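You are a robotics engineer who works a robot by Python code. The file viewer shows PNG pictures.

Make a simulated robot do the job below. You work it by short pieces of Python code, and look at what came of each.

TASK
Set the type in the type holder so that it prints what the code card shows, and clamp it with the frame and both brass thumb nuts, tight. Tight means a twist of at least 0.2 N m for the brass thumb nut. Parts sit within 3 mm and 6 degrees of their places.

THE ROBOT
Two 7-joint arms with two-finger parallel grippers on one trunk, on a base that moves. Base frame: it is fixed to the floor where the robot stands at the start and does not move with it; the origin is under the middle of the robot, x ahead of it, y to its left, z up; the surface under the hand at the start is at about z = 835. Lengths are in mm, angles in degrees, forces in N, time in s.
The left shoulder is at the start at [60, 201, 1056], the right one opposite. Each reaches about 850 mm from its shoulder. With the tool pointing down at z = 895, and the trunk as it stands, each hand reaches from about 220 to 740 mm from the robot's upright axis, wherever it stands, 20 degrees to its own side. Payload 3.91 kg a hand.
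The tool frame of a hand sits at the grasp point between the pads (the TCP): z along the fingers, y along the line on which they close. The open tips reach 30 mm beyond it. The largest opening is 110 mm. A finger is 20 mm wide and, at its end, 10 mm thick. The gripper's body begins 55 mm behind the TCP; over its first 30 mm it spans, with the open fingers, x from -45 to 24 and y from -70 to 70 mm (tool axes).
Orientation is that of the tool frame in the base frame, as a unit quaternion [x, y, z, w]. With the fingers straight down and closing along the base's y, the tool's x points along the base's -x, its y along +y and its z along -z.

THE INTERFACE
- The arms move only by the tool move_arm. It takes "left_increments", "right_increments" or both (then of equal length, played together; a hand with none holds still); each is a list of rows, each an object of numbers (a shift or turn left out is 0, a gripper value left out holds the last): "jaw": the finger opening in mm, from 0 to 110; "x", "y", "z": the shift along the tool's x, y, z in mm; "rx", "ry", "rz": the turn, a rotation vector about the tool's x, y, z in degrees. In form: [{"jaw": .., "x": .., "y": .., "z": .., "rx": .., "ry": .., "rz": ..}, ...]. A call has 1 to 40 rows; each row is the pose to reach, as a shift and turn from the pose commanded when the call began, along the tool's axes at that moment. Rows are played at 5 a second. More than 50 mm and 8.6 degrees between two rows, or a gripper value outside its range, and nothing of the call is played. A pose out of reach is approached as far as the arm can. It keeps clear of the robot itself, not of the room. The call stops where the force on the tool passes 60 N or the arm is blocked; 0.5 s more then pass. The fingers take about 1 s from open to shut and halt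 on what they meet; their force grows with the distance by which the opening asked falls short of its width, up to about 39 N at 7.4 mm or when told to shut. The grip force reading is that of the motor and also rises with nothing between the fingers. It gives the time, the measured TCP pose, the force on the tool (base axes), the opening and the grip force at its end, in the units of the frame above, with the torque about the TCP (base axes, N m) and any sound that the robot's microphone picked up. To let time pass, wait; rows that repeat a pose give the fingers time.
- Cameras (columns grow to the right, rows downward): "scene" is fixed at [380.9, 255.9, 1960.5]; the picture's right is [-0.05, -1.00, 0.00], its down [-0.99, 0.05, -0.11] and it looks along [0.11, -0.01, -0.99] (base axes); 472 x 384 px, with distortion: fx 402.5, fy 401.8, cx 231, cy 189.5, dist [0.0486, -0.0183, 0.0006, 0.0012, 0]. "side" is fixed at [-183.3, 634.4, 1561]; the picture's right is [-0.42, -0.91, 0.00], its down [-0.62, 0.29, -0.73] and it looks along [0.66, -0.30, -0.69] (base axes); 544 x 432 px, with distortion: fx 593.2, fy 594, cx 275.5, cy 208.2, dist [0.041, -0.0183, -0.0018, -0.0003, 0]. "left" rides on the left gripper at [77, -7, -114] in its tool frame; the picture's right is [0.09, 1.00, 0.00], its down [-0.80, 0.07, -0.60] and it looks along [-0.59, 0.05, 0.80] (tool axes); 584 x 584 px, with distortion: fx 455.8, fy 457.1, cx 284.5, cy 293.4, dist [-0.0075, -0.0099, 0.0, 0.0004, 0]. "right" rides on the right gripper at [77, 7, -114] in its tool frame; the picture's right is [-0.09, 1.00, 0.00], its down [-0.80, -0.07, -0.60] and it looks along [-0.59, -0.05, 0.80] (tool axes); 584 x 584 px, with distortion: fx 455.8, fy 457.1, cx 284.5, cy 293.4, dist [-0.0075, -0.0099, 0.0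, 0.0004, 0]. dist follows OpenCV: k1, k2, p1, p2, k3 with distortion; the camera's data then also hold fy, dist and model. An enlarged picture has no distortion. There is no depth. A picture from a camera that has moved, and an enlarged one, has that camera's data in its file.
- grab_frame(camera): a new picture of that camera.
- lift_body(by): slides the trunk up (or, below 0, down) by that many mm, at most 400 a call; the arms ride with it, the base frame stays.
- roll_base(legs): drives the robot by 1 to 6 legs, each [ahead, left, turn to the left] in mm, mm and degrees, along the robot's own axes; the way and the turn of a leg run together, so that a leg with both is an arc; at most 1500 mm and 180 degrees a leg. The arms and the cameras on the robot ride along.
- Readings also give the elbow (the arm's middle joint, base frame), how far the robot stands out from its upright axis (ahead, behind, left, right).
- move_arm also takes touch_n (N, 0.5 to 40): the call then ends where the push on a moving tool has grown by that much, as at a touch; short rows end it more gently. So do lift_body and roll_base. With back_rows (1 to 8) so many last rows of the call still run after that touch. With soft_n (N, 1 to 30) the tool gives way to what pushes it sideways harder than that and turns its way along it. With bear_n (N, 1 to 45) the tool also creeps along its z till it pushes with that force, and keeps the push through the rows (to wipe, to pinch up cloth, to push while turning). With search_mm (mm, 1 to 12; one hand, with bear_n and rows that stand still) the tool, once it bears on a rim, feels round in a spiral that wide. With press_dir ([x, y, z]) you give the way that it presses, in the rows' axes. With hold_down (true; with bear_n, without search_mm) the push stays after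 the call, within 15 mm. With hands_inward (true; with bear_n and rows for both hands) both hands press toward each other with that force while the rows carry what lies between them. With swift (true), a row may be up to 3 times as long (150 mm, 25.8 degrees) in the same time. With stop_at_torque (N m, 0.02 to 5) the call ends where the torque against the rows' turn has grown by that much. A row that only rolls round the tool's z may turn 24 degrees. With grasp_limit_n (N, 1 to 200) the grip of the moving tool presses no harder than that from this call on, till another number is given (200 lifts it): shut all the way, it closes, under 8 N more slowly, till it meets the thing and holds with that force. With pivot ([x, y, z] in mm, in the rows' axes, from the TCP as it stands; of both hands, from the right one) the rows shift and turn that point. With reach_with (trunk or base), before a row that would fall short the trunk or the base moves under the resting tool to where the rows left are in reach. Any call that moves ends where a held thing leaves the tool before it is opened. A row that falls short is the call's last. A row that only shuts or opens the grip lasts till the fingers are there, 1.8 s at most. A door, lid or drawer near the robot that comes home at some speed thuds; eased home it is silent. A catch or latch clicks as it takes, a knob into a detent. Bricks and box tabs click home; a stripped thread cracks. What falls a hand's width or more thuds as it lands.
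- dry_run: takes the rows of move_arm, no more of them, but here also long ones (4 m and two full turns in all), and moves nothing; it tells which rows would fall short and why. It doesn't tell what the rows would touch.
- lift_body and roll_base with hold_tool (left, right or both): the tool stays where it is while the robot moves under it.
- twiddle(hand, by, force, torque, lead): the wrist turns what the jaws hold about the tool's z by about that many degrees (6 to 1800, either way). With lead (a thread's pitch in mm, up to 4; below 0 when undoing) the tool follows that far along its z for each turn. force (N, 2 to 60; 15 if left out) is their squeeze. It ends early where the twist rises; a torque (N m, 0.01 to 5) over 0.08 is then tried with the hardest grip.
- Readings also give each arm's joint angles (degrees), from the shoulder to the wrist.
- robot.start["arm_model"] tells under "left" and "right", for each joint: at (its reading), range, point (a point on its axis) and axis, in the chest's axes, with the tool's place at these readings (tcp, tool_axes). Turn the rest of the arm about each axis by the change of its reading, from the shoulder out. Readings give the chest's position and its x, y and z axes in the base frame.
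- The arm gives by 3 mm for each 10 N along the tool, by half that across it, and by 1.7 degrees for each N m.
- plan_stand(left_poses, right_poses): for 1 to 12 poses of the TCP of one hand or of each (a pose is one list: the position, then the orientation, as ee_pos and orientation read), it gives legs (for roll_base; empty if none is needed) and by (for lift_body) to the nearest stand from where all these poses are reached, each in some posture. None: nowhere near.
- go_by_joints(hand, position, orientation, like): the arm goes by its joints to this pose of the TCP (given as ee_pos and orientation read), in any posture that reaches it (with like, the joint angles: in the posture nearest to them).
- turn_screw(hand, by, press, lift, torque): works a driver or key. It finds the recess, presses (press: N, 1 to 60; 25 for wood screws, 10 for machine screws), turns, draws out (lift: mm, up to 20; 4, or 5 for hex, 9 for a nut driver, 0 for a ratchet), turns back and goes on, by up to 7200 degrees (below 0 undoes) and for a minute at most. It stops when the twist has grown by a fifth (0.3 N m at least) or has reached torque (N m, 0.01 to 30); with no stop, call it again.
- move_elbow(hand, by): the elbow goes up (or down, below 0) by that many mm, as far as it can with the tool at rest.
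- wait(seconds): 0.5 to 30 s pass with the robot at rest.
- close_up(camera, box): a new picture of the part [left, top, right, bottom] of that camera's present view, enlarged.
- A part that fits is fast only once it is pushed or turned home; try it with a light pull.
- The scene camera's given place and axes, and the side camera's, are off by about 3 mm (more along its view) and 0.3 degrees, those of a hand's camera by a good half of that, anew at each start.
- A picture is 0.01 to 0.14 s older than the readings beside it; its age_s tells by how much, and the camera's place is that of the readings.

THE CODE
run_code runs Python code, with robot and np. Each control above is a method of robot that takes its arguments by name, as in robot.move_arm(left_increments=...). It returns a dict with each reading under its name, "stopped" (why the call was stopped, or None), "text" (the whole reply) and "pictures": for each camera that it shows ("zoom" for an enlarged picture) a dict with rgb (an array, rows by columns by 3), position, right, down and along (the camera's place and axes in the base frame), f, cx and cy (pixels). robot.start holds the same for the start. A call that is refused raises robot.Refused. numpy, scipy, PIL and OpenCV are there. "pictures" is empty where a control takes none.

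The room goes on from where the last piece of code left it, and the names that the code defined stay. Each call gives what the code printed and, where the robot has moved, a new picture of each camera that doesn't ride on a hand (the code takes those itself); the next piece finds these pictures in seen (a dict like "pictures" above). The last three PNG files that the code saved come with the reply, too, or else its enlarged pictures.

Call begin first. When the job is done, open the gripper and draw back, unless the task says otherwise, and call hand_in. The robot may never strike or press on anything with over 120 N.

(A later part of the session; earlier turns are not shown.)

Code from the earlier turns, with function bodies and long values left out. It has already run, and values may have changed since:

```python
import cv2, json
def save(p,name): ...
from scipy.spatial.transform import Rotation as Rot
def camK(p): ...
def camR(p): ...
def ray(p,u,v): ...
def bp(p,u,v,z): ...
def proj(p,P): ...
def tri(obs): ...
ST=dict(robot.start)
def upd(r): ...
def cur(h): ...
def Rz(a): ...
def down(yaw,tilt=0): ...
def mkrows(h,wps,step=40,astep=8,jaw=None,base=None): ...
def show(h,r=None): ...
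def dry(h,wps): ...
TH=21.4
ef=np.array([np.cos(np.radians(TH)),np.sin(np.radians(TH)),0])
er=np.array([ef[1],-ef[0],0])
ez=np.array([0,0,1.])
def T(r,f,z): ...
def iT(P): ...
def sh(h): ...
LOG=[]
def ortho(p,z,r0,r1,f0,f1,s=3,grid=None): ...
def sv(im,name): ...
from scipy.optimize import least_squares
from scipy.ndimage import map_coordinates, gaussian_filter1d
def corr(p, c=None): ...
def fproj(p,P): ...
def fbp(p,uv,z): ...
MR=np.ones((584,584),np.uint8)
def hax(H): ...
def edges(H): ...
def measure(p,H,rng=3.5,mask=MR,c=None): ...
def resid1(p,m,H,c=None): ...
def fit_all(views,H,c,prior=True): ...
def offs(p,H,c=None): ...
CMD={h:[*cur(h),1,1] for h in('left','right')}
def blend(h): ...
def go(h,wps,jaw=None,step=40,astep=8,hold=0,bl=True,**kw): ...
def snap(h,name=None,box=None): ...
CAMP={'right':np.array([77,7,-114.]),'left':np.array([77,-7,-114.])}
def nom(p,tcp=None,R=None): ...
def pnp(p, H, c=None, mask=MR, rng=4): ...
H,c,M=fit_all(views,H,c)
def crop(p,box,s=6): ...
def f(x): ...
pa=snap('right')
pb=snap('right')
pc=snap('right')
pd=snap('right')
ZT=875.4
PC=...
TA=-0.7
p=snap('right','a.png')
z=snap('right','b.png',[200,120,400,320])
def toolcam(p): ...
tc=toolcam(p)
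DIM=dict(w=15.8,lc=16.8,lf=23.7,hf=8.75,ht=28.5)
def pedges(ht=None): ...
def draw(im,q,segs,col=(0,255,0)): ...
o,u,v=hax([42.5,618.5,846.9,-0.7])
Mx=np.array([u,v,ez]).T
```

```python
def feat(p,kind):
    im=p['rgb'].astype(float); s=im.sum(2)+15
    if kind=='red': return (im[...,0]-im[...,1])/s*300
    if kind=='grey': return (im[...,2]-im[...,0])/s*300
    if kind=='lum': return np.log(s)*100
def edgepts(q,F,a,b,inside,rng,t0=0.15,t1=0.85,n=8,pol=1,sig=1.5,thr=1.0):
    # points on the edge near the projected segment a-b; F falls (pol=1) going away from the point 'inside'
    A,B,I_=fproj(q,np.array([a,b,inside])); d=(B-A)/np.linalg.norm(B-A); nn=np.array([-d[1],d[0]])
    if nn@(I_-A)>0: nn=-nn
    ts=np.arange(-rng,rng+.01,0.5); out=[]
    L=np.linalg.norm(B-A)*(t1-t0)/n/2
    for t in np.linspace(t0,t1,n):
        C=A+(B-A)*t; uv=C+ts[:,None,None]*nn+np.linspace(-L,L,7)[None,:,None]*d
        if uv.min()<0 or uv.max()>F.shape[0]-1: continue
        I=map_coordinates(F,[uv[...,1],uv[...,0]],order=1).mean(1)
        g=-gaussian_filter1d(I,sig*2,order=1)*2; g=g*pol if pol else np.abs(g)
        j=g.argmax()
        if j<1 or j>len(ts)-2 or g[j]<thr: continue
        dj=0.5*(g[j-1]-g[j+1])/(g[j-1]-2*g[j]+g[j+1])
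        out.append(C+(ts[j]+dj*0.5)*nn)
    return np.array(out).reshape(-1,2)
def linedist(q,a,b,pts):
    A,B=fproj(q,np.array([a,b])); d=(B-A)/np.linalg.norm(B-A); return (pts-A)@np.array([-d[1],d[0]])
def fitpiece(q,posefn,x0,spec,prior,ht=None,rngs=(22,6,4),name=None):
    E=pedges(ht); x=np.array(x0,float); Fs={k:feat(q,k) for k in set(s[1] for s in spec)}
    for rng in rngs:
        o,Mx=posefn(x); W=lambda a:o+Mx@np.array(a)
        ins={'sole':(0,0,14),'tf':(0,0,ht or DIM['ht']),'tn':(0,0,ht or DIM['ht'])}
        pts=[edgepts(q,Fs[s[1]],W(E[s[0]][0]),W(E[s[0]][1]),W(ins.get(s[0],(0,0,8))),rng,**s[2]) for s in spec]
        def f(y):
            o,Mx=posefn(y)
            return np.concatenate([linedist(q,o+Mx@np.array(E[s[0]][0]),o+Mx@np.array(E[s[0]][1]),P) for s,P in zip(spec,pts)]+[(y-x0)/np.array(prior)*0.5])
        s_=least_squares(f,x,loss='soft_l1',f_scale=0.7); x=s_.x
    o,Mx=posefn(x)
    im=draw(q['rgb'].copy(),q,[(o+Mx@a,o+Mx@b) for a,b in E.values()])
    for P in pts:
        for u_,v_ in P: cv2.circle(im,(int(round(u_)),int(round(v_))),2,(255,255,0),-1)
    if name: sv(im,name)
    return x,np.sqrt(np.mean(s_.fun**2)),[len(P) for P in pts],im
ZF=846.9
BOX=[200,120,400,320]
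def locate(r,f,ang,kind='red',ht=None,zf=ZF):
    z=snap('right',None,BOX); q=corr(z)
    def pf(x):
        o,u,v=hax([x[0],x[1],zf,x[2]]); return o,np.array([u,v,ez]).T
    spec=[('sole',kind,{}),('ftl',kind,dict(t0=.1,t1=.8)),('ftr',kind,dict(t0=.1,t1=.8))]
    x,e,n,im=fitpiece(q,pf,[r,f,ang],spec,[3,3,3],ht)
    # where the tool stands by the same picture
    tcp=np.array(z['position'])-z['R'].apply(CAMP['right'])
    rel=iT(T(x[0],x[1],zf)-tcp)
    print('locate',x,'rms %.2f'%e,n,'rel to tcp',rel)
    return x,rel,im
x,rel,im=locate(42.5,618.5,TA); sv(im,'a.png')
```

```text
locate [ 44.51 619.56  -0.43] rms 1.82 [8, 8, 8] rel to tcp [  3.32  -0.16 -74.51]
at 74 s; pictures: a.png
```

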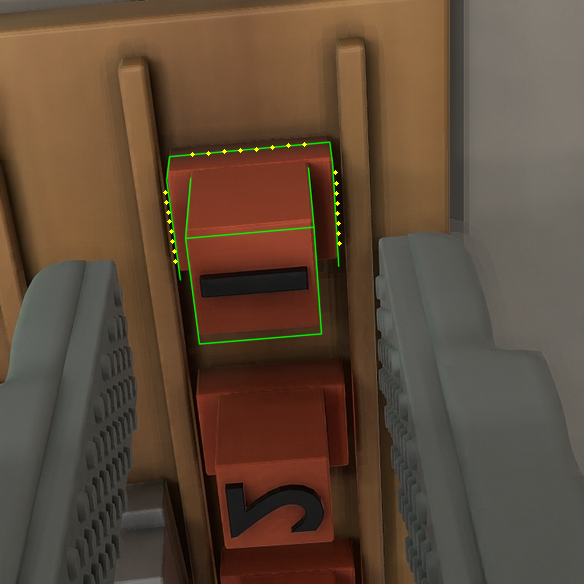

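```python
def feat(p,kind):
    im=p['rgb'].astype(float); s=im.sum(2)+15
    if kind=='red': return (im[...,0]-im[...,1])/s*300
    if kind=='grey': return (im[...,2]-im[...,0])/s*300
    if kind=='lum': return np.log(im@[.3,.59,.11]+10)*100
    if kind=='top':
        R_=im[...,0]; return cv2.morphologyEx(R_,cv2.MORPH_CLOSE,cv2.getStructuringElement(cv2.MORPH_ELLIPSE,(1,1)))
z=snap('right',None,BOX); q=corr(z)
F=feat(q,'lum'); F2=feat(q,'top')
print(np.c_[np.arange(135,160),F[135:160,240:260].mean(1),F2[135:160,240:260].mean(1)].T.round())
print(np.c_[np.arange(212,235),F[212:235,245:255].mean(1),F2[212:235,245:255].mean(1)].T.round())
print(np.c_[np.arange(320,340),F[320:340,245:255].mean(1),F2[320:340,245:255].mean(1)].T.round())
z6=snap('right','a.png',[240,150,337,247])
```

```text
[[135. 136. 137. 138. 139. 140. 141. 142. 143. 144. 145. 146. 147. 148. 149. 150. 151. 152. 153. 154. 155. 156. 157. 158. 159.]
 [417. 415. 414. 411. 406. 401. 395. 387. 385. 389. 391. 395. 401. 401. 403. 405. 407. 409. 412. 415. 416. 418. 419. 420. 422.]
 [ 72.  70.  69.  67.  63.  60.  56.  53.  52.  55.  56.  59.  64.  65.  68.  71.  74.  77.  81.  85.  88.  90.  92.  94.  97.]]
[[212. 213. 214. 215. 216. 217. 218. 219. 220. 221. 222. 223. 224. 225. 226. 227. 228. 229. 230. 231. 232. 233. 234.]
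 [437. 438. 438. 438. 438. 438. 438. 438. 439. 439. 439. 441. 456. 455. 451. 458. 452. 451. 451. 450. 450. 450. 450.]
 [117. 118. 118. 118. 119. 118. 118. 119. 119. 120. 122. 126. 143. 143. 139. 144. 138. 136. 136. 135. 135. 135. 135.]]
[[320. 321. 322. 323. 324. 325. 326. 327. 328. 329. 330. 331. 332. 333. 334. 335. 336. 337. 338. 339.]
 [411. 412. 412. 412. 413. 414. 414. 415. 413. 414. 415. 399. 391. 397. 398. 396. 395. 396. 394. 394.]
 [ 89.  90.  90.  91.  91.  92.  92.  92.  91.  89.  85.  68.  58.  60.  60.  59.  58.  59.  58.  58.]]
at 74 s; pictures: a.png
```

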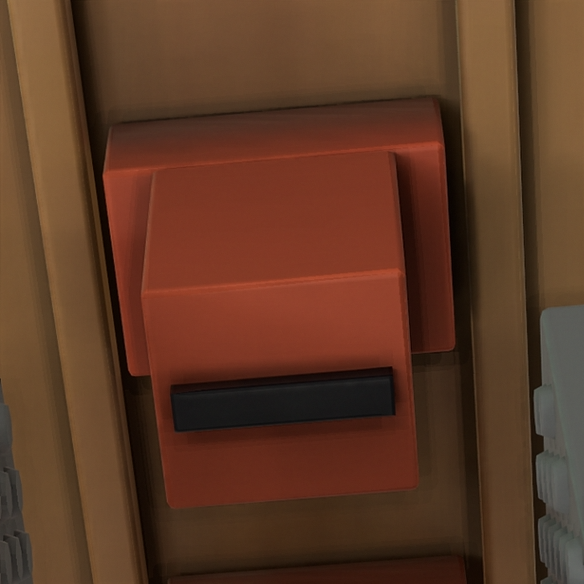

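```python
def locate(r,f,ang,kind='red',ht=None,zf=ZF):
    z=snap('right',None,BOX); q=corr(z)
    def pf(x):
        o,u,v=hax([x[0],x[1],zf,x[2]]); return o,np.array([u,v,ez]).T
    tcp=np.array(z['position'])-z['R'].apply(CAMP['right'])
    # start from the expected place relative to the commanded pose
    g=iT(tcp-z['tcp'])[:2]*0.5+[r,f]
    spec=[('tn','top',dict(t0=.05,t1=.95)),('tf','top',dict(t0=.05,t1=.95)),('ftl',kind,dict(t0=.1,t1=.8)),('ftr',kind,dict(t0=.1,t1=.8))]
    x,e,n,im=fitpiece(q,pf,[g[0],g[1],ang],spec,[3,3,1],ht,rngs=(14,6,4))
    rel=iT(T(x[0],x[1],zf)-tcp)
    print('locate',x,'rms %.2f'%e,n,'rel to tcp',rel)
    return x,rel,im
x,rel,im=locate(42.5,618.5,TA); sv(im,'a.png')
c0=iT(CMD['right'][0]); tgt=c0+[rel[0]-2,rel[1],0]
go('right',[(T(*tgt),None)],bl=False)
go('right',[(T(tgt[0],tgt[1],891.5),None)],touch_n=6,step=8,bl=False,hold=1); sh('right')
z=snap('right','b.png',BOX)
```

```text
locate [ 43.17 619.57  -0.72] rms 1.64 [8, 8, 8, 8] rel to tcp [  1.98  -0.15 -74.51]
right t 76.0 T [ 40.07 618.31 890.6 ] yaw -90.62 lean [-0.03 -0.16] F [-0.09  0.04  0.4 ] w 29.9 gf 0.1 stop None
at 76 s; pictures: scene, side, a.png, b.png
```

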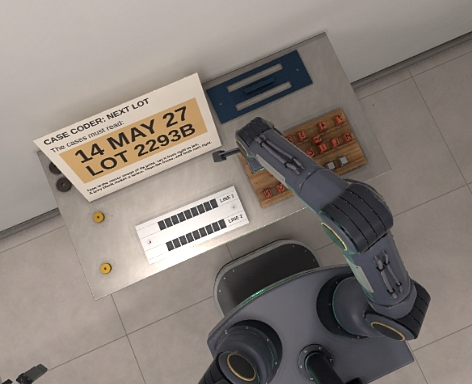

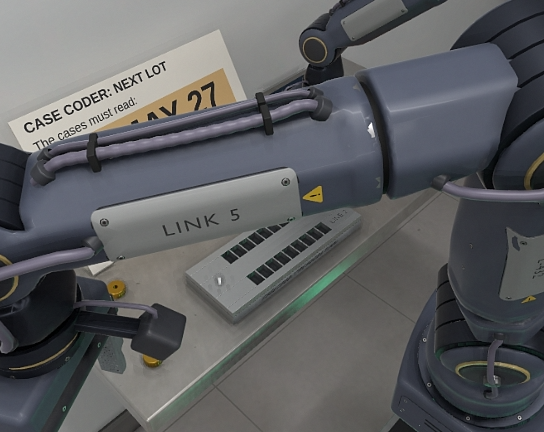

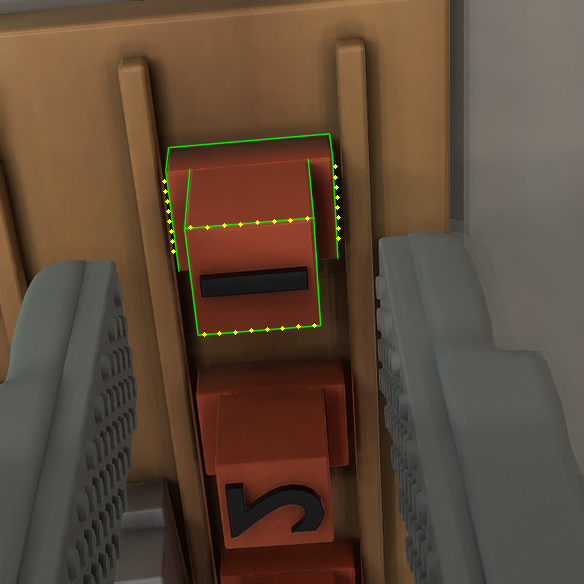

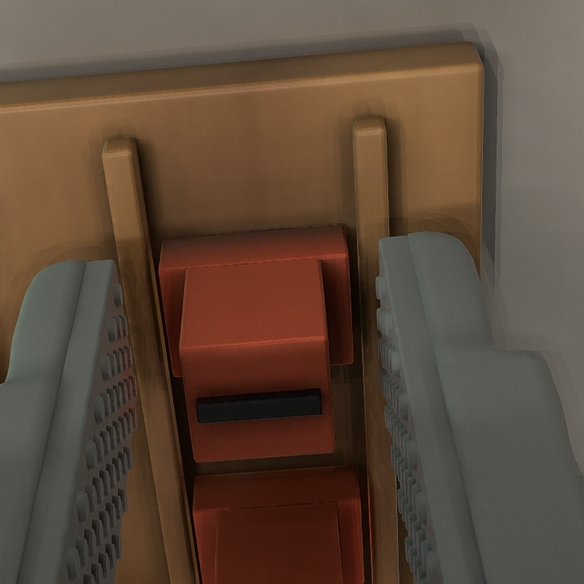

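```python
def jaw(h,w,n=2,**kw):
    r=upd(robot.move_arm(**{h+'_increments':[{'jaw':float(w)}]*n},**kw))
    if r['stopped']: print('STOP',r['stopped'])
    return r
def rel_move(h,d,**kw):
    return go(h,[(CMD[h][0]+T(*d),None)],**kw)
def pocket(li,k,H_=None):
    H_=H if H_ is None else H_
    o,u,v=hax(H_); return o+u*(4-k)*H_[4]+v*(1 if li==1 else -1)*H_[7]/2
jaw('right',0,grasp_limit_n=25); sh('right')
z=snap('right','a.png',BOX)
rel_move('right',(0,0,12),step=6,bl=False); rel_move('right',(0,0,40)); sh('right')
zh=snap('right','b.png',BOX)
pk=iT(pocket(1,0)); print(pk)
go('right',[(T(pk[0]-2,pk[1],943),down(TH-90+H[3])),(T(pk[0]-2,pk[1],918),None)],hold=1); sh('right')
p=snap('right','c.png')
```

```text
right t 77.7 T [ 40.68 618.5  890.6 ] yaw -90.88 lean [-0.13 -0.22] F [0.28 0.43 1.  ] w 16.0 gf 22.9 stop None
right t 79.2 T [ 42.86 620.22 943.3 ] yaw -90.88 lean [-0.13 -0.22] F [-0.62 -1.04 -0.1 ] w 16.1 gf 23.1 stop None
[-103.32  542.88  863.94]
right t 81.1 T [-105.32  542.21  919.1 ] yaw -91.86 lean [-0.03 -0.16] F [-0.28  0.11 -0.4 ] w 16.1 gf 22.6 stop None
at 81 s; pictures: scene, side, a.png, b.png, c.png
```

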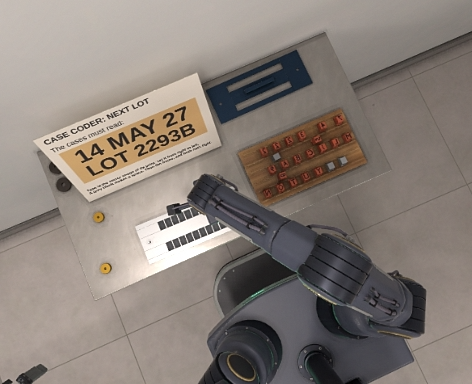

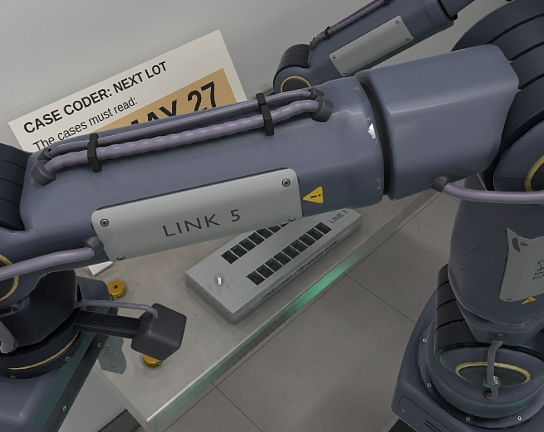

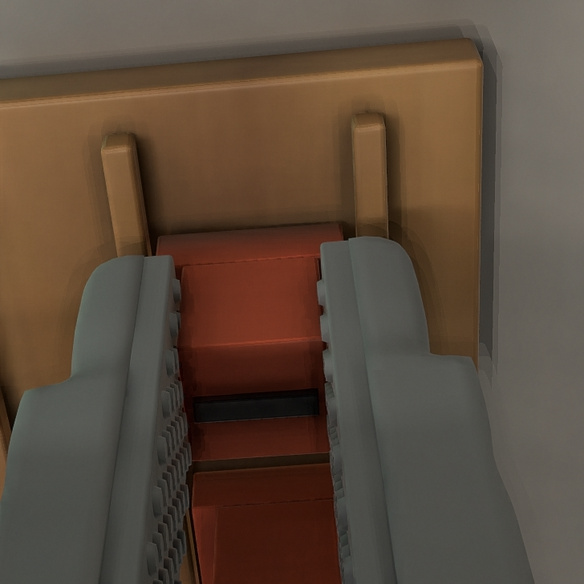

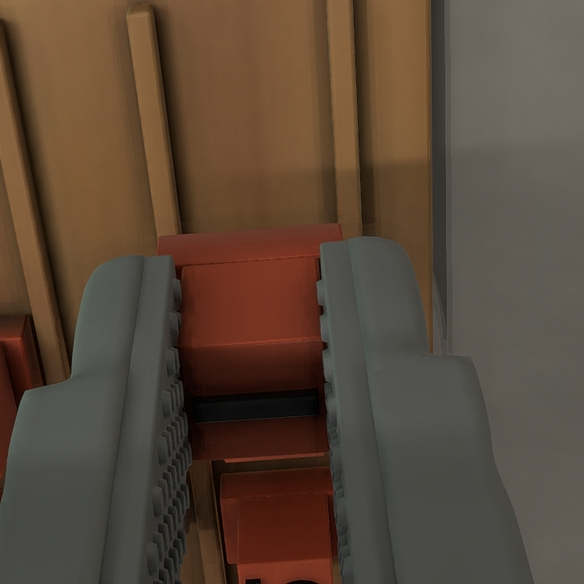

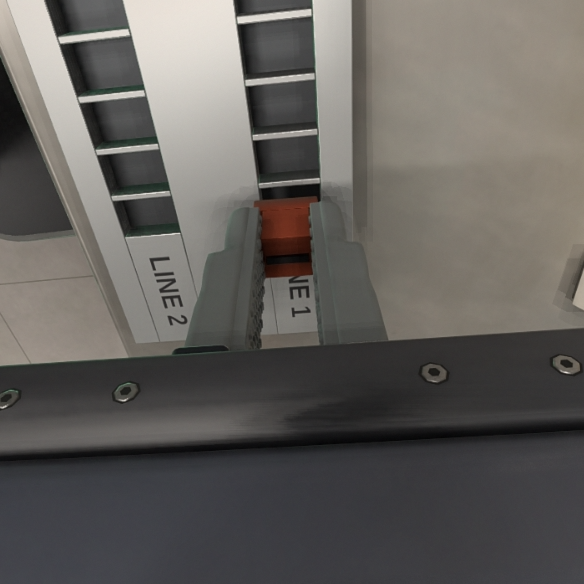

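```python
MG=np.ones((584,584),np.uint8)
cv2.fillPoly(MG,[np.array([(0,358),(168,342),(184,335),(199,250),(220,240),(228,204),(250,196),(250,193),(322,188),(342,200),(351,234),(368,238),(392,335),(584,320),(584,584),(0,584)])],0)
MG[:4]=0;MG[:,:4]=0;MG[:,-4:]=0
HB=[236,185,336,285]
def inhand(kind='red',ht=None,z0=44.3,x0=-2,name=None):
    z=snap('right',None,HB); q=toolcam(z)
    def pf(x):
        # piece x along -tool x (camera at the piece's -x), piece z along -tool z
        Mx=Rot.from_euler('y',x[3],degrees=True).as_matrix()@np.diag([-1,1,-1.])
        return np.array(x[:3]),Mx
    spec=[('sole',kind,dict(t0=.1,t1=.9,n=10)),('fl',kind,dict(t0=.15,t1=.45,n=3)),('fr',kind,dict(t0=.15,t1=.45,n=3))]
    x,e,n,im=fitpiece(q,pf,[x0,0.2,z0,0],spec,[3,1,1,.01],ht,rngs=(30,10,6),name=name)
    print('inhand',x,'rms %.2f'%e,n); return x,im,z
x,im,z=inhand(name='a.png'); save(z,'b.png')
t,R,e,n=pnp(p,H,mask=MG); print(iT(t),iT(np.degrees((R*p['R'].inv()).as_rotvec())),e,n)
print('piece - pocket',iT(t+R.apply(x[:3])-pocket(1,0)))
```

```text
inhand [-1.82  0.36 44.5   0.  ] rms 0.69 [10, 3, 3]
[-106.41  541.18  921.46] [-0.03 -0.14 -0.11] 0.04729341849721891 80
piece - pocket [-1.15 -1.43 13.02]
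at 81 s; pictures: a.png, b.png
```

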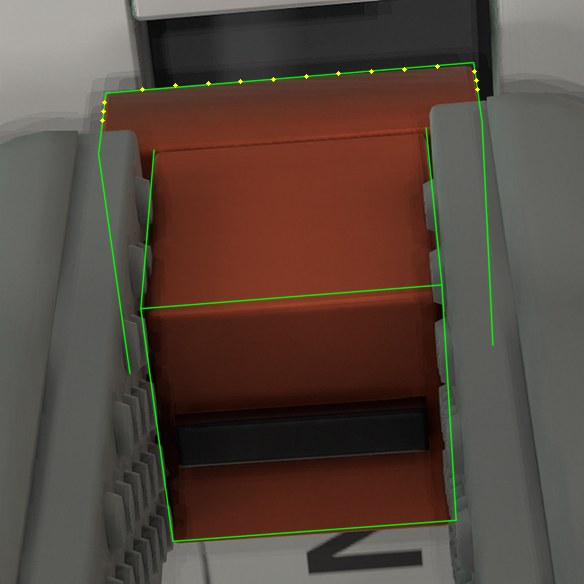

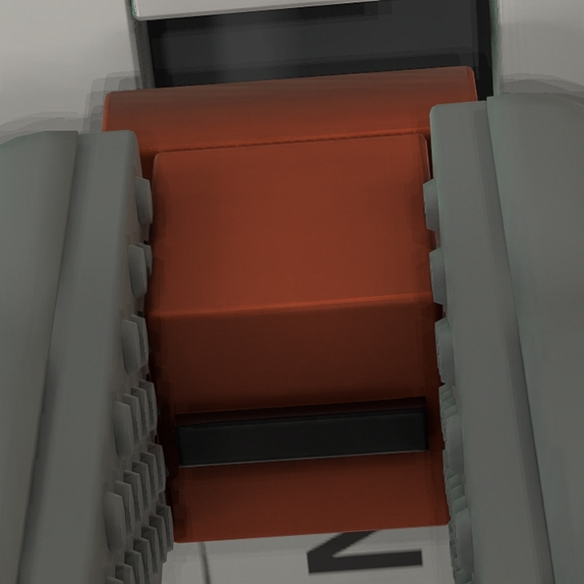

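```python
def err(xh,li,k,mask=None):
    p=snap('right'); t,R,e,n=pnp(p,H,mask=MG if mask is None else mask)
    d=iT(t+R.apply(xh[:3])-pocket(li,k))
    m=R.as_matrix(); yaw=np.degrees(np.arctan2(-m[0,1],m[1,1]))-TH+90-H[3]
    print('  err',d,'yaw %.2f'%yaw,'fit %.3f'%e,n,'F',iT(np.array(ST['right_ft_force'])))
    return d,yaw,e,n
def servo(xh,li,k,zt=2.0,tol=0.3,nmax=8,mask=None):
    for i in range(nmax):
        d,yaw,e,n=err(xh,li,k,mask)
        assert n>=12 and e<0.2 and np.abs(d[:2]).max()<5
        if np.abs(d[:2]).max()<tol and d[2]<zt+1.2: return d
        g=1.0 if np.abs(d[:2]).max()>1 else 0.8
        dz=zt-d[2] if abs(zt-d[2])>0.8 else 0
        Rn=Rz(-yaw)*CMD['right'][1] if abs(yaw)>0.3 else None
        go('right',[(CMD['right'][0]+T(-d[0]*g,-d[1]*g,dz),Rn)],step=6,bl=False,hold=1)
    return err(xh,li,k,mask)[0]
xh=x
d=servo(xh,1,0)
z=snap('right','a.png',HB)
r=rel_move('right',(0,0,-d[2]-4),step=1.5,touch_n=4,bl=False); sh('right')
d=err(xh,1,0)[0]; z=snap('right','b.png',HB)
```

```text
err [-1.15 -1.43 13.02] yaw -0.12 fit 0.048 80 F [-0.28  0.11 -0.4 ]
  err [-0.93  0.87  2.85] yaw -0.08 fit 0.048 75 F [-0.28 -2.36  4.1 ]
  err [-0.77  0.66  0.71] yaw -0.03 fit 0.047 75 F [-0.28  0.11  1.1 ]
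  err [-0.7   0.67  0.33] yaw -0.01 fit 0.048 75 F [-2.69 -0.02 -0.5 ]
  err [-0.66  0.31  1.4 ] yaw 0.02 fit 0.050 75 F [-3.98  1.35 -1.9 ]
  err [-0.55  0.13  1.78] yaw 0.07 fit 0.049 75 F [-4.46  0.67 -1.1 ]
  err [-0.47  0.09  1.83] yaw 0.10 fit 0.047 74 F [-6.46  1.89 -1.7 ]
  err [ 3.   -1.53 -0.75] yaw -2.09 fit 0.278 50 F [-6.49  0.72 -1.  ]
Traceback (most recent call last):
  File "code25", line 19, in <module>
    d=servo(xh,1,0)
  File "code25", line 11, in servo
    assert n>=12 and e<0.2 and np.abs(d[:2]).max()<5
           ^^^^^^^^^^^^^^^^^^^^^^^^^^^^^^^^^^^^^^^^^
AssertionError
at 85 s; pictures: scene, side
```

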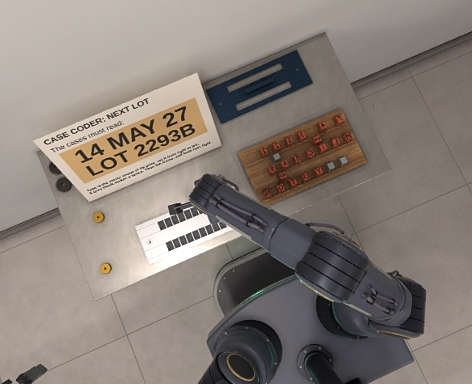

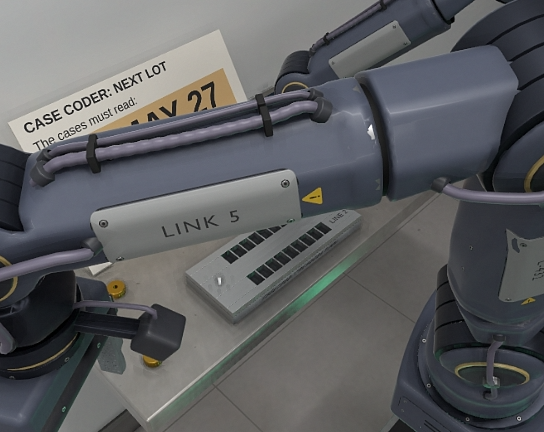

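```python
p=snap('right','a.png'); z=snap('right','b.png',HB); sh('right'); print(iT(CMD['right'][0]))
for q in LOG[-12:]:
    if q['f']<500: 
        t=np.array(q['position'])-q['R'].apply(CAMP['right']); print('cmd',iT(q['tcp']),'camtcp',iT(t),'meas',iT(q['meas'][0]))
```

```text
right t 84.8 T [-103.39  542.74  908.7 ] yaw -91.61 lean [-0.6  -0.13] F [-6.49  0.72 -1.  ] w 16.1 gf 22.9 stop None
[-100.91  542.06  909.17]
cmd [-105.32  542.82  918.09] camtcp [-106.73  540.6   921.6 ] meas [-105.32  542.21  919.1 ]
cmd [-105.32  542.82  918.09] camtcp [-106.73  540.6   921.6 ] meas [-105.32  542.21  919.1 ]
cmd [-104.17  544.25  907.07] camtcp [-105.39  545.12  911.  ] meas [-105.58  544.57  910.3 ]
cmd [-103.43  543.56  906.22] camtcp [-106.22  543.83  908.5 ] meas [-104.93  544.31  906.3 ]
cmd [-102.81  543.03  907.5 ] camtcp [-106.03  543.76  908.6 ] meas [-104.83  544.28  906.2 ]
cmd [-102.25  542.49  909.17] camtcp [-106.    544.39  910.2 ] meas [-103.8  542.8  908.5]
cmd [-101.73  542.24  909.17] camtcp [-105.72  544.28  910.4 ] meas [-103.71  542.76  908.6 ]
cmd [-101.28  542.14  909.17] camtcp [-104.73  543.25  910.3 ] meas [-103.56  542.6   908.6 ]
cmd [-100.91  542.06  909.17] camtcp [-104.43  542.38  911.  ] meas [-103.39  542.74  908.7 ]
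cmd [-100.91  542.06  909.17] camtcp [-104.43  542.38  911.  ] meas [-103.39  542.74  908.7 ]
at 85 s; pictures: a.png, b.png
```

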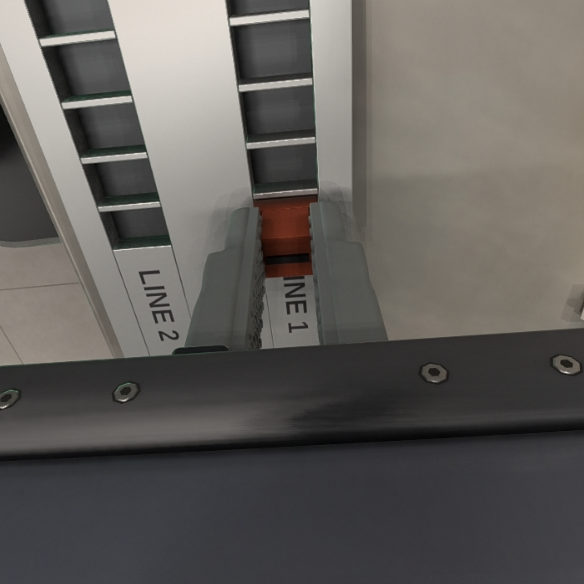

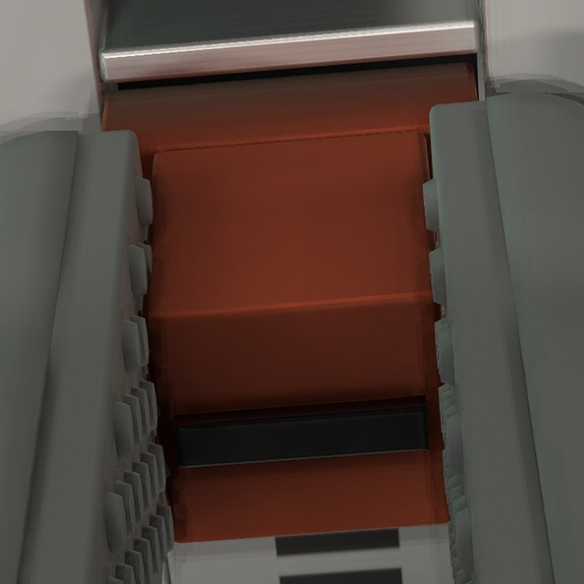

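```python
def pnp(p,H,c=None,mask=MR,rng=3.5,hand='right'):
    tcp=0.25*p['tcp']+0.75*(np.array(p['position'])-p['R'].apply(CAMP[hand])); R=p['R']
    for it in range(3):
        m=measure(nom(p,tcp,R),H,rng if it==0 else 1.5,mask=mask,c=c)
        def f(x):
            Rn=Rot.from_rotvec(np.radians(x[3:]))*R
            return np.r_[resid1(nom(p,tcp+x[:3],Rn),m,H,c),np.degrees((Rn*p['R'].inv()).as_rotvec())*0.15]
        s=least_squares(f,np.zeros(6),loss='soft_l1',f_scale=0.1)
        tcp=tcp+s.x[:3];R=Rot.from_rotvec(np.radians(s.x[3:]))*R
    return tcp,R,np.median(np.abs(s.fun)),len(m)
go('right',[(T(-103.8,542.8,909.2),None)],bl=False,hold=1); err(xh,1,0)
rel_move('right',(0,0,10),step=4,bl=False,hold=1); err(xh,1,0)
rel_move('right',(-15,-28,0),step=20,bl=False,hold=1); err(xh,1,0)
r=rel_move('right',(0,0,-12),step=1,touch_n=3,bl=False); print(r['text'][:0]); sh('right'); d=err(xh,1,0)[0]
upd(robot.wait(seconds=0.5)); sh('right'); d=err(xh,1,0)[0]
x2,im,z=inhand(name='a.png')
```

```text
err [-0.44  0.1   1.92] yaw 0.00 fit 0.044 75 F [-3.15 -0.91 -0.3 ]
  err [ 1.22  0.93 11.53] yaw -0.14 fit 0.047 77 F [ 0.04  0.09 -0.7 ]
  err [-14.41 -27.73  10.84] yaw -0.06 fit 0.037 77 F [ 0.47 -0.72  0.2 ]
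STOP/OFF stopped in row 12 (right hand): the force on the tool changed by as much as was asked; the commanded pose now lies on the row's line, as far along as the tool got off [-0.42  1.82  3.7 ]

right t 90.3 T [-119.22  516.62  910.9 ] yaw -91.86 lean [ 0.13 -0.19] F [ 0.29  0.74 -0.1 ] w 16.1 gf 23.2 stop stopped in row 12 (right hand): the force on the tool changed by as much as was asked; the commanded pose now lies on the row's line, as far along as the tool got
  err [-14.92 -27.25   3.39] yaw -0.10 fit 0.033 78 F [ 0.29  0.74 -0.1 ]
right t 90.9 T [-119.22  516.62  911.  ] yaw -91.86 lean [ 0.13 -0.19] F [-0.69  0.16 -0.6 ] w 16.1 gf 22.3 stop None
  err [-14.94 -27.39   3.48] yaw -0.12 fit 0.036 78 F [-0.69  0.16 -0.6 ]
inhand [-2.11  0.29 44.27  0.  ] rms 0.44 [10, 3, 3]
at 91 s; pictures: scene, side, a.png
```

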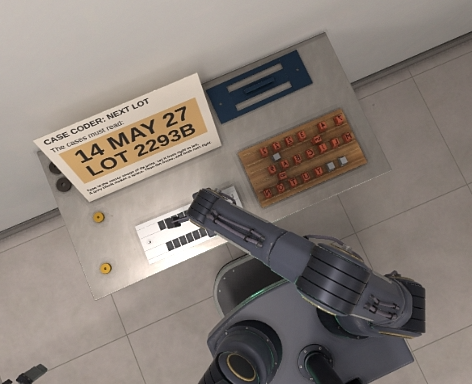

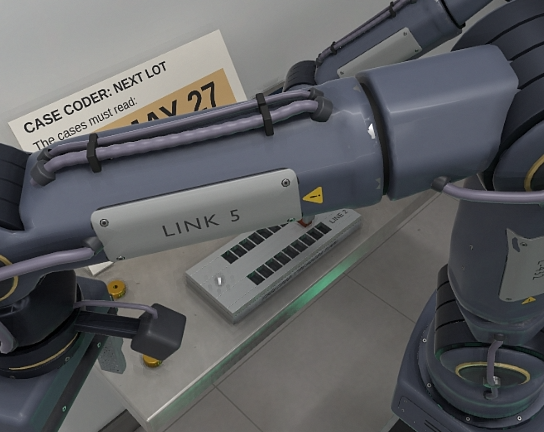

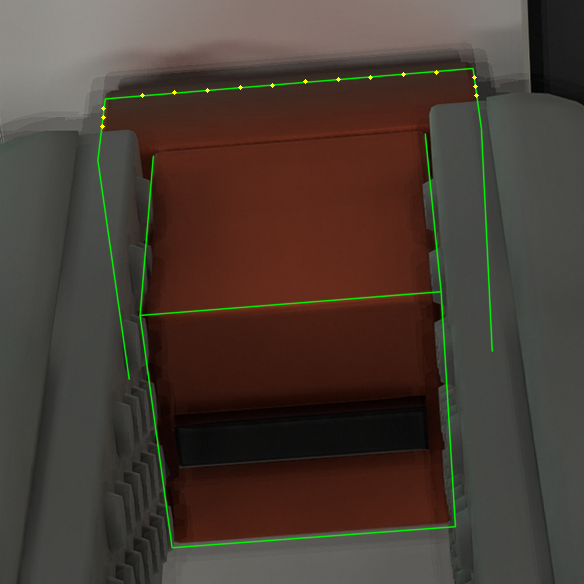

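```python
def feat(p,kind):
    im=p['rgb'].astype(float); s=im.sum(2)+15
    if kind=='red': return (im[...,0]-im[...,1])*2
    if kind=='grey': return (im[...,2]-im[...,0])*2
    if kind=='lum': return np.log(im@[.3,.59,.11]+10)*100
    if kind=='top': return im[...,0]
def truepose(x):
    return np.array([x[0]-0.46*3.0,x[1]-0.1,x[2]+3.0])
def go(h,wps,jaw=None,step=40,astep=8,hold=0,bl=True,quiet=False,**kw):
    base=CMD[h][:2]
    rows=mkrows(h,wps,step,astep,jaw,base=base)
    rows+= [dict(rows[-1]) for _ in range(hold)]
    r=upd(robot.move_arm(**{h+'_increments':rows},**kw))
    Rl=base[1]
    for w in wps:
        if w[1] is not None: Rl=w[1]
    tgt=np.array(wps[-1][0],float)
    pm,Rm=cur(h)
    if r['stopped'] or np.linalg.norm(pm-tgt)>6 or 'bear_n' in kw or 'soft_n' in kw:
        if not quiet: print('STOP/OFF',r['stopped'],'off',iT(pm-tgt))
        pn=pm
        if len(wps)==1 and r['stopped'] and 'on the row' in r['stopped'] and np.linalg.norm(tgt-base[0])>0.5:
            u=(tgt-base[0])/np.linalg.norm(tgt-base[0]); pn=base[0]+u*((pm-base[0])@u)
        CMD[h]=[pn,Rm,1,1] if np.degrees((Rl.inv()*Rm).magnitude())>1.2 else [pn,Rl,2,min(CMD[h][3],10)]
    else:
        CMD[h][0]=tgt; CMD[h][1]=Rl
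        if bl: blend(h)
    return r
rel_move('right',(0,0,8),bl=False)
print(inhand()[0])
pk=iT(pocket(1,0))
rel_move('right',(14.9-1.4,27.3,0),bl=False,hold=1)
x,im,z=inhand(name='a.png'); xh=truepose(x); print(xh)
d=servo(xh,1,0,zt=2.0)
z=snap('right','b.png',HB)
```

```text
inhand [-1.93  0.29 44.98  0.  ] rms 0.13 [10, 3, 3]
[-1.93  0.29 44.98  0.  ]
inhand [-1.87  0.3  44.88  0.  ] rms 0.14 [10, 3, 3]
[-3.25  0.2  47.88]
  err [ 1.14 -1.58  8.83] yaw -0.13 fit 0.055 78 F [ 0.02  0.32 -0.5 ]
  err [-0.18  0.81  1.35] yaw -0.08 fit 0.050 75 F [ 1.02  0.68 -0.8 ]
  err [-0.8   0.5   1.43] yaw -0.09 fit 0.050 75 F [-0.7  -0.15 -0.2 ]
  err [-0.33 -0.25  1.79] yaw -0.08 fit 0.048 75 F [ 0.95 -0.59  0.6 ]
  err [-0.31  0.13  1.83] yaw -0.09 fit 0.050 75 F [ 0.85 -0.01 -1.1 ]
  err [-0.33  0.12  1.85] yaw -0.08 fit 0.048 75 F [ 0.28 -0.11  0.3 ]
  err [ 0.14 -0.6   1.  ] yaw -0.09 fit 0.050 75 F [-0.43 -0.26 -0.7 ]
  err [0.59 0.56 2.31] yaw -0.07 fit 0.048 75 F [ 0.72 -0.07  0.  ]
  err [0.22 0.56 2.11] yaw -0.08 fit 0.044 75 F [ 0.32 -0.02 -1.1 ]
at 97 s; pictures: scene, side, a.png, b.png
```

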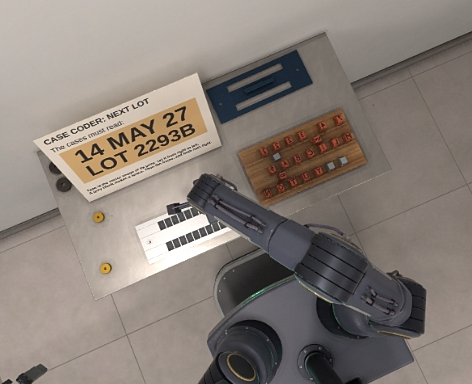

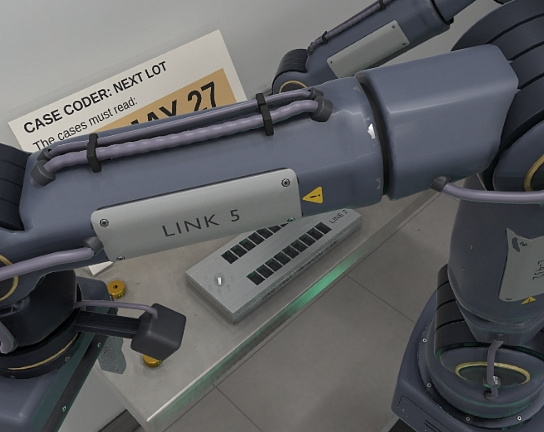

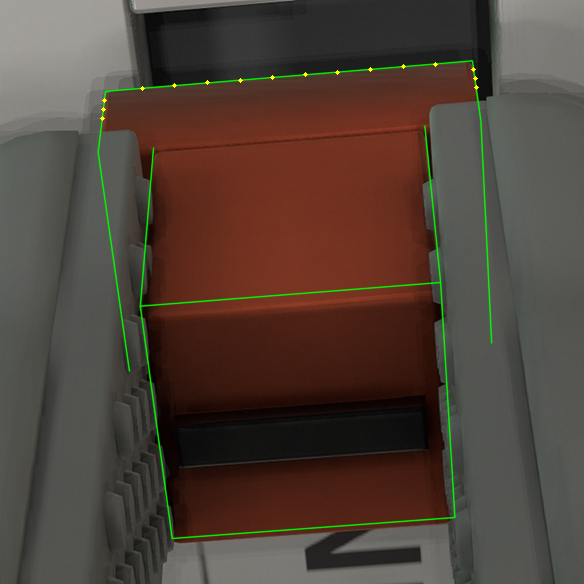

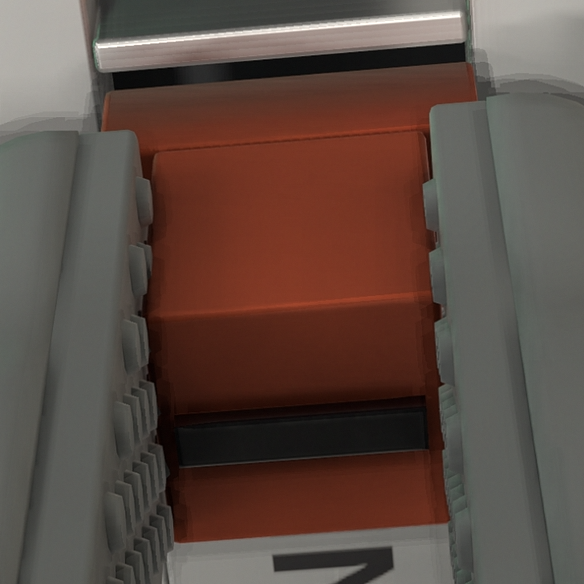

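```python
def Fnow(h='right'): return iT(np.array(ST[h+'_ft_force'],float))
def enter(xh,li,k,d,mask=None,nmax=10):
    for i in range(nmax):
        g=0.6
        rel_move('right',(-d[0]*g,-d[1]*g,-max(d[2],0)-2.5),step=1.0,touch_n=3,bl=False,quiet=True)
        stopped=bool(ST['stopped'])
        d,yaw,e,n=err(xh,li,k,mask)
        assert n>=12 and e<0.2 and np.abs(d[:2]).max()<4
        if d[2]<-1.3: return d
        if stopped and np.abs(d[:2]).max()>0.3:
            rel_move('right',(-d[0]*0.8,-d[1]*0.8,0.3),bl=False,hold=1)
            d,yaw,e,n=err(xh,li,k,mask)
    return d
d=enter(xh,1,0,d); print(d)
z=snap('right','a.png',HB)
```

```text
err [ 0.44  0.22 -1.82] yaw -0.06 fit 0.051 75 F [-0.47  0.72  0.7 ]
[ 0.44  0.22 -1.82]
at 99 s; pictures: scene, side, a.png
```

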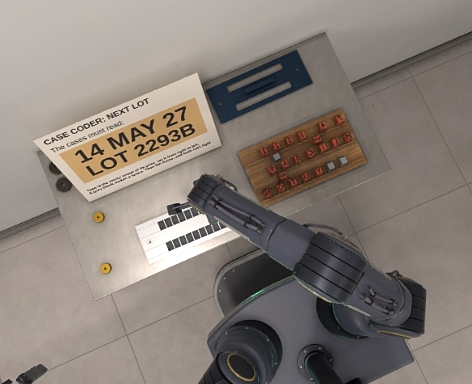

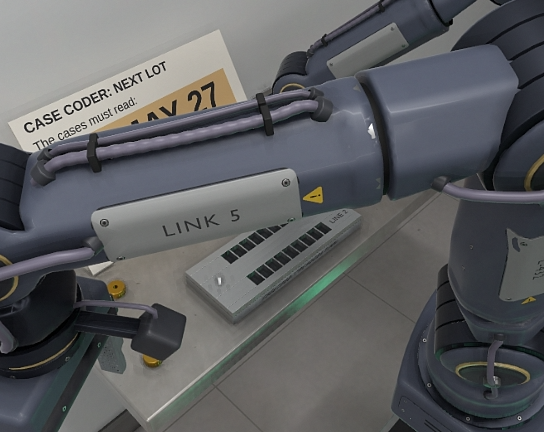

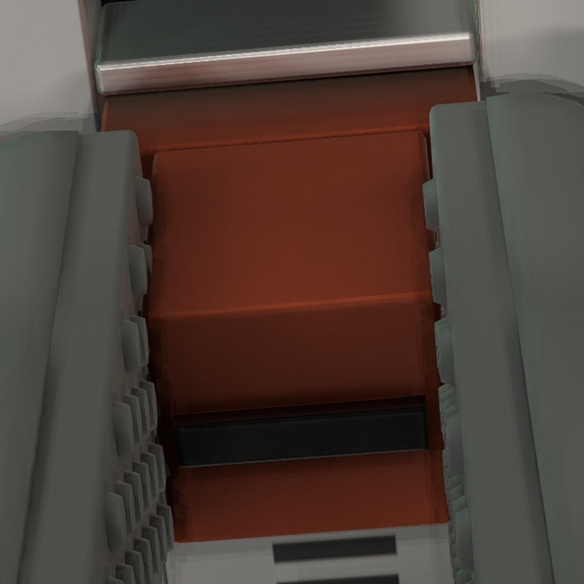

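```python
rel_move('right',(-0.2,0,-10),step=1.5,touch_n=5,bl=False); d=err(xh,1,0)[0]; sh('right')
z=snap('right','a.png',HB)
```

```text
STOP/OFF stopped in row 7 (right hand): the force on the tool changed by as much as was asked; the commanded pose now lies on the row's line, as far along as the tool got off [ 0.47 -1.65  2.54]
  err [ 0.4   0.08 -9.58] yaw -0.08 fit 0.047 73 F [1.75 1.46 0.4 ]
right t 100.5 T [-105.75  542.49  901.  ] yaw -91.86 lean [ 0.16 -0.03] F [1.75 1.46 0.4 ] w 16.1 gf 22.8 stop stopped in row 7 (right hand): the force on the tool changed by as much as was asked; the commanded pose now lies on the row's line, as far along as the tool got
at 100 s; pictures: scene, side, a.png
```

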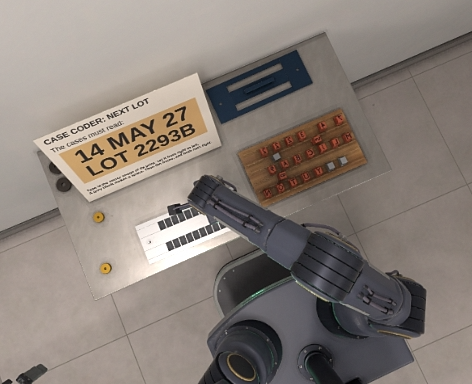

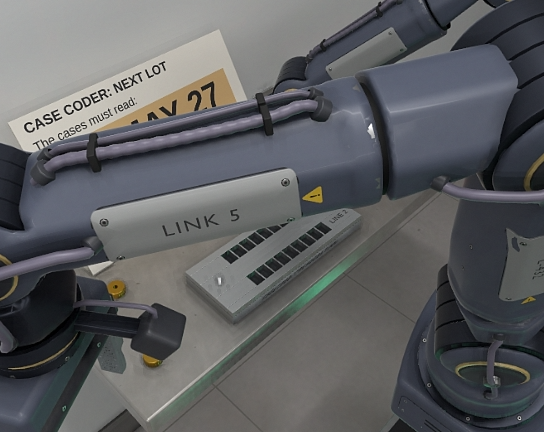

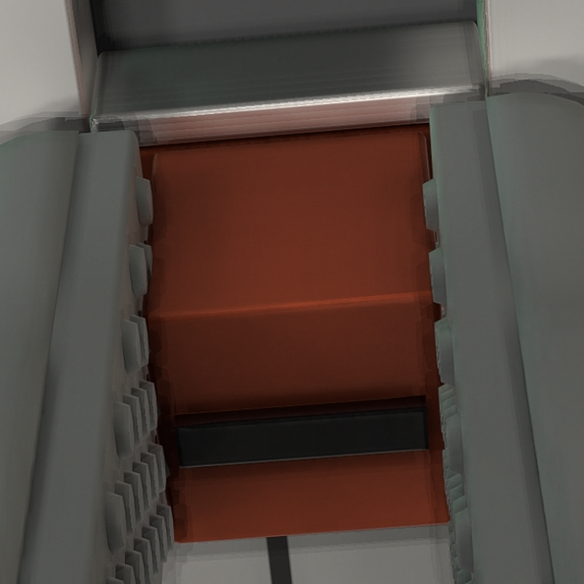

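```python
def release(name=None):
    jaw('right',27,n=2)
    rel_move('right',(0,0,30),step=10,bl=False)
    p=snap('right',name,[170,100,410,340])
    rel_move('right',(0,0,15))
    return p
release('a.png')
ZS=945
def hover(nm,off=1.2,yaw=None,jw=29):
    r_,f_=PC[nm]; R=down(TH-90+TA) if yaw is None else down(TH+yaw)
    P=T(r_,f_,0)+R.apply([off,0,0]); P[2]=0
    c0=CMD['right'][0].copy(); c0[2]=max(c0[2],ZS)
    go('right',[(c0,None),(P+ez*ZS,R),(P+ez*920,None)],jaw=jw,hold=1)
hover('4'); x,rel,im=locate(*PC['4'],TA); sv(im,'b.png')
```

```text
locate [257.76 615.17  -2.97] rms 0.98 [7, 7, 0, 7] rel to tcp [  0.37   2.69 -75.36]
at 106 s; pictures: scene, side, a.png, b.png
```

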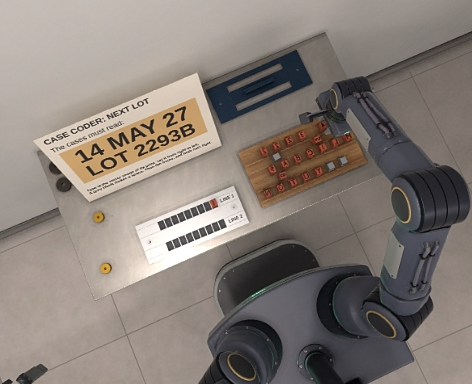

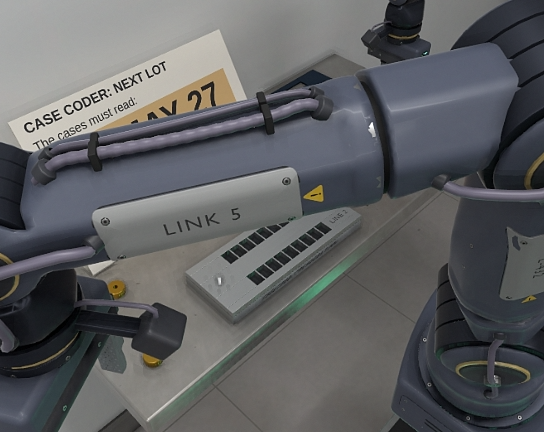

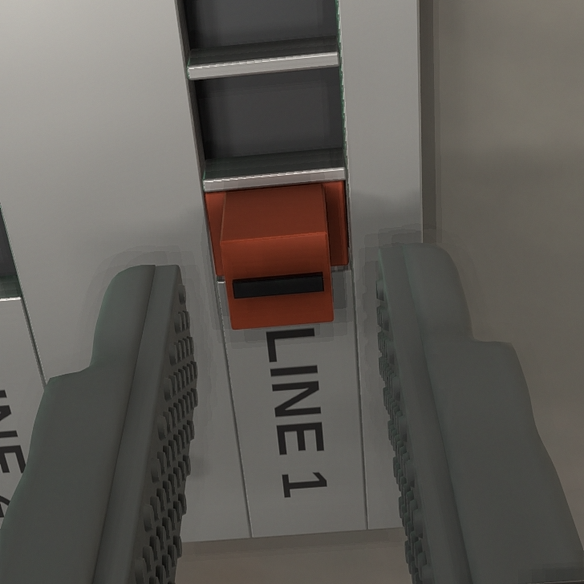

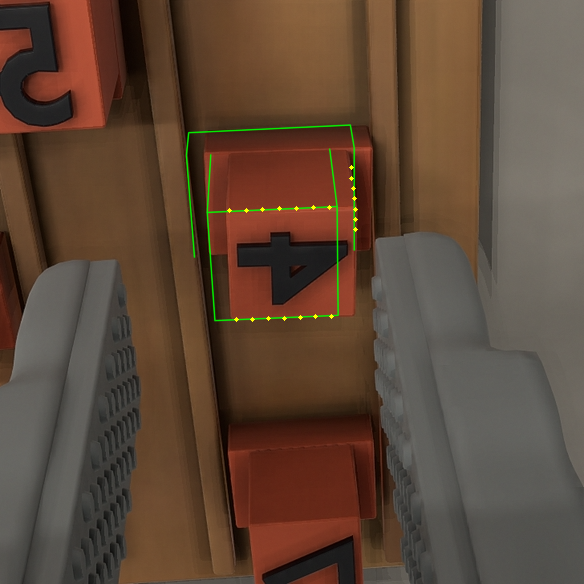

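```python
from scipy.ndimage import gaussian_filter
def locate(r,f,ang,kind='red',ht=None,zf=ZF,span=6):
    z=snap('right',None,BOX); q=corr(z)
    def pf(x):
        o,u,v=hax([x[0],x[1],zf,x[2]]); return o,np.array([u,v,ez]).T
    tcp=np.array(z['position'])-z['R'].apply(CAMP['right'])
    spec=[('tn','top',dict(t0=.05,t1=.95)),('tf','top' if kind=='red' else kind,dict(t0=.05,t1=.95)),('ftl',kind,dict(t0=.1,t1=.8)),('ftr',kind,dict(t0=.1,t1=.8))]
    E=pedges(ht); G={}
    for k in set(s[1] for s in spec):
        F=feat(q,k); G[k]=(gaussian_filter(F,2,order=(0,1)),gaussian_filter(F,2,order=(1,0)))
    o,Mx=pf([r,f,ang]); gs=np.arange(-span,span+.01,0.25); DR,DF=np.meshgrid(gs,gs); D=DR[...,None]*er+DF[...,None]*ef
    sc=0
    for nm,k,_ in spec+[('sole',kind,0),('tl',kind,0),('tr',kind,0)]:
        a,b=[o+Mx@np.array(e) for e in E[nm]]
        A,B,I_=fproj(q,np.array([a,b,o+ez*((ht or DIM['ht']) if nm[0]=='t' else 10)])); dd=(B-A)/np.linalg.norm(B-A); nn=np.array([-dd[1],dd[0]]); nn*=np.sign(nn@(I_-A))
        for t in np.linspace(.1,.9,7):
            uv=fproj(q,a+(b-a)*t+D); g=sum(nn[i]*map_coordinates(G[k][i],[uv[...,1],uv[...,0]],order=1,mode='nearest') for i in(0,1))
            sc=sc+np.clip(g,-3,3)
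    j=np.unravel_index(sc.argmax(),sc.shape)
    x,e,n,im=fitpiece(q,pf,[r+DR[j],f+DF[j],ang],spec,[2,2,2],ht,rngs=(7,5,4))
    rel=iT(T(x[0],x[1],zf)-tcp)
    print('locate',x,'rms %.2f'%e,n,'rel to tcp',rel,'score %.0f'%sc.max())
    return x,rel,im
x,rel,im=locate(*PC['4'],TA); sv(im,'a.png'); sh('right'); print(iT(CMD['right'][0]),CMD['right'][2:],ST['right_joint angles'])
```

```text
locate [257.9  617.6   -3.54] rms 0.66 [8, 8, 8, 8] rel to tcp [  0.51   5.11 -75.36] score 141
right t 105.9 T [258.26 613.24 920.8 ] yaw -90.62 lean [-0.22 -0.29] F [ 0.15 -0.17  0.1 ] w 29.0 gf 0.0 stop None
[258.29 615.17 920.2 ] [4, 6] [-12.5, 39.5, -30.7, 88.3, -0.8, 52.4, 80.0]
at 106 s; pictures: a.png
```

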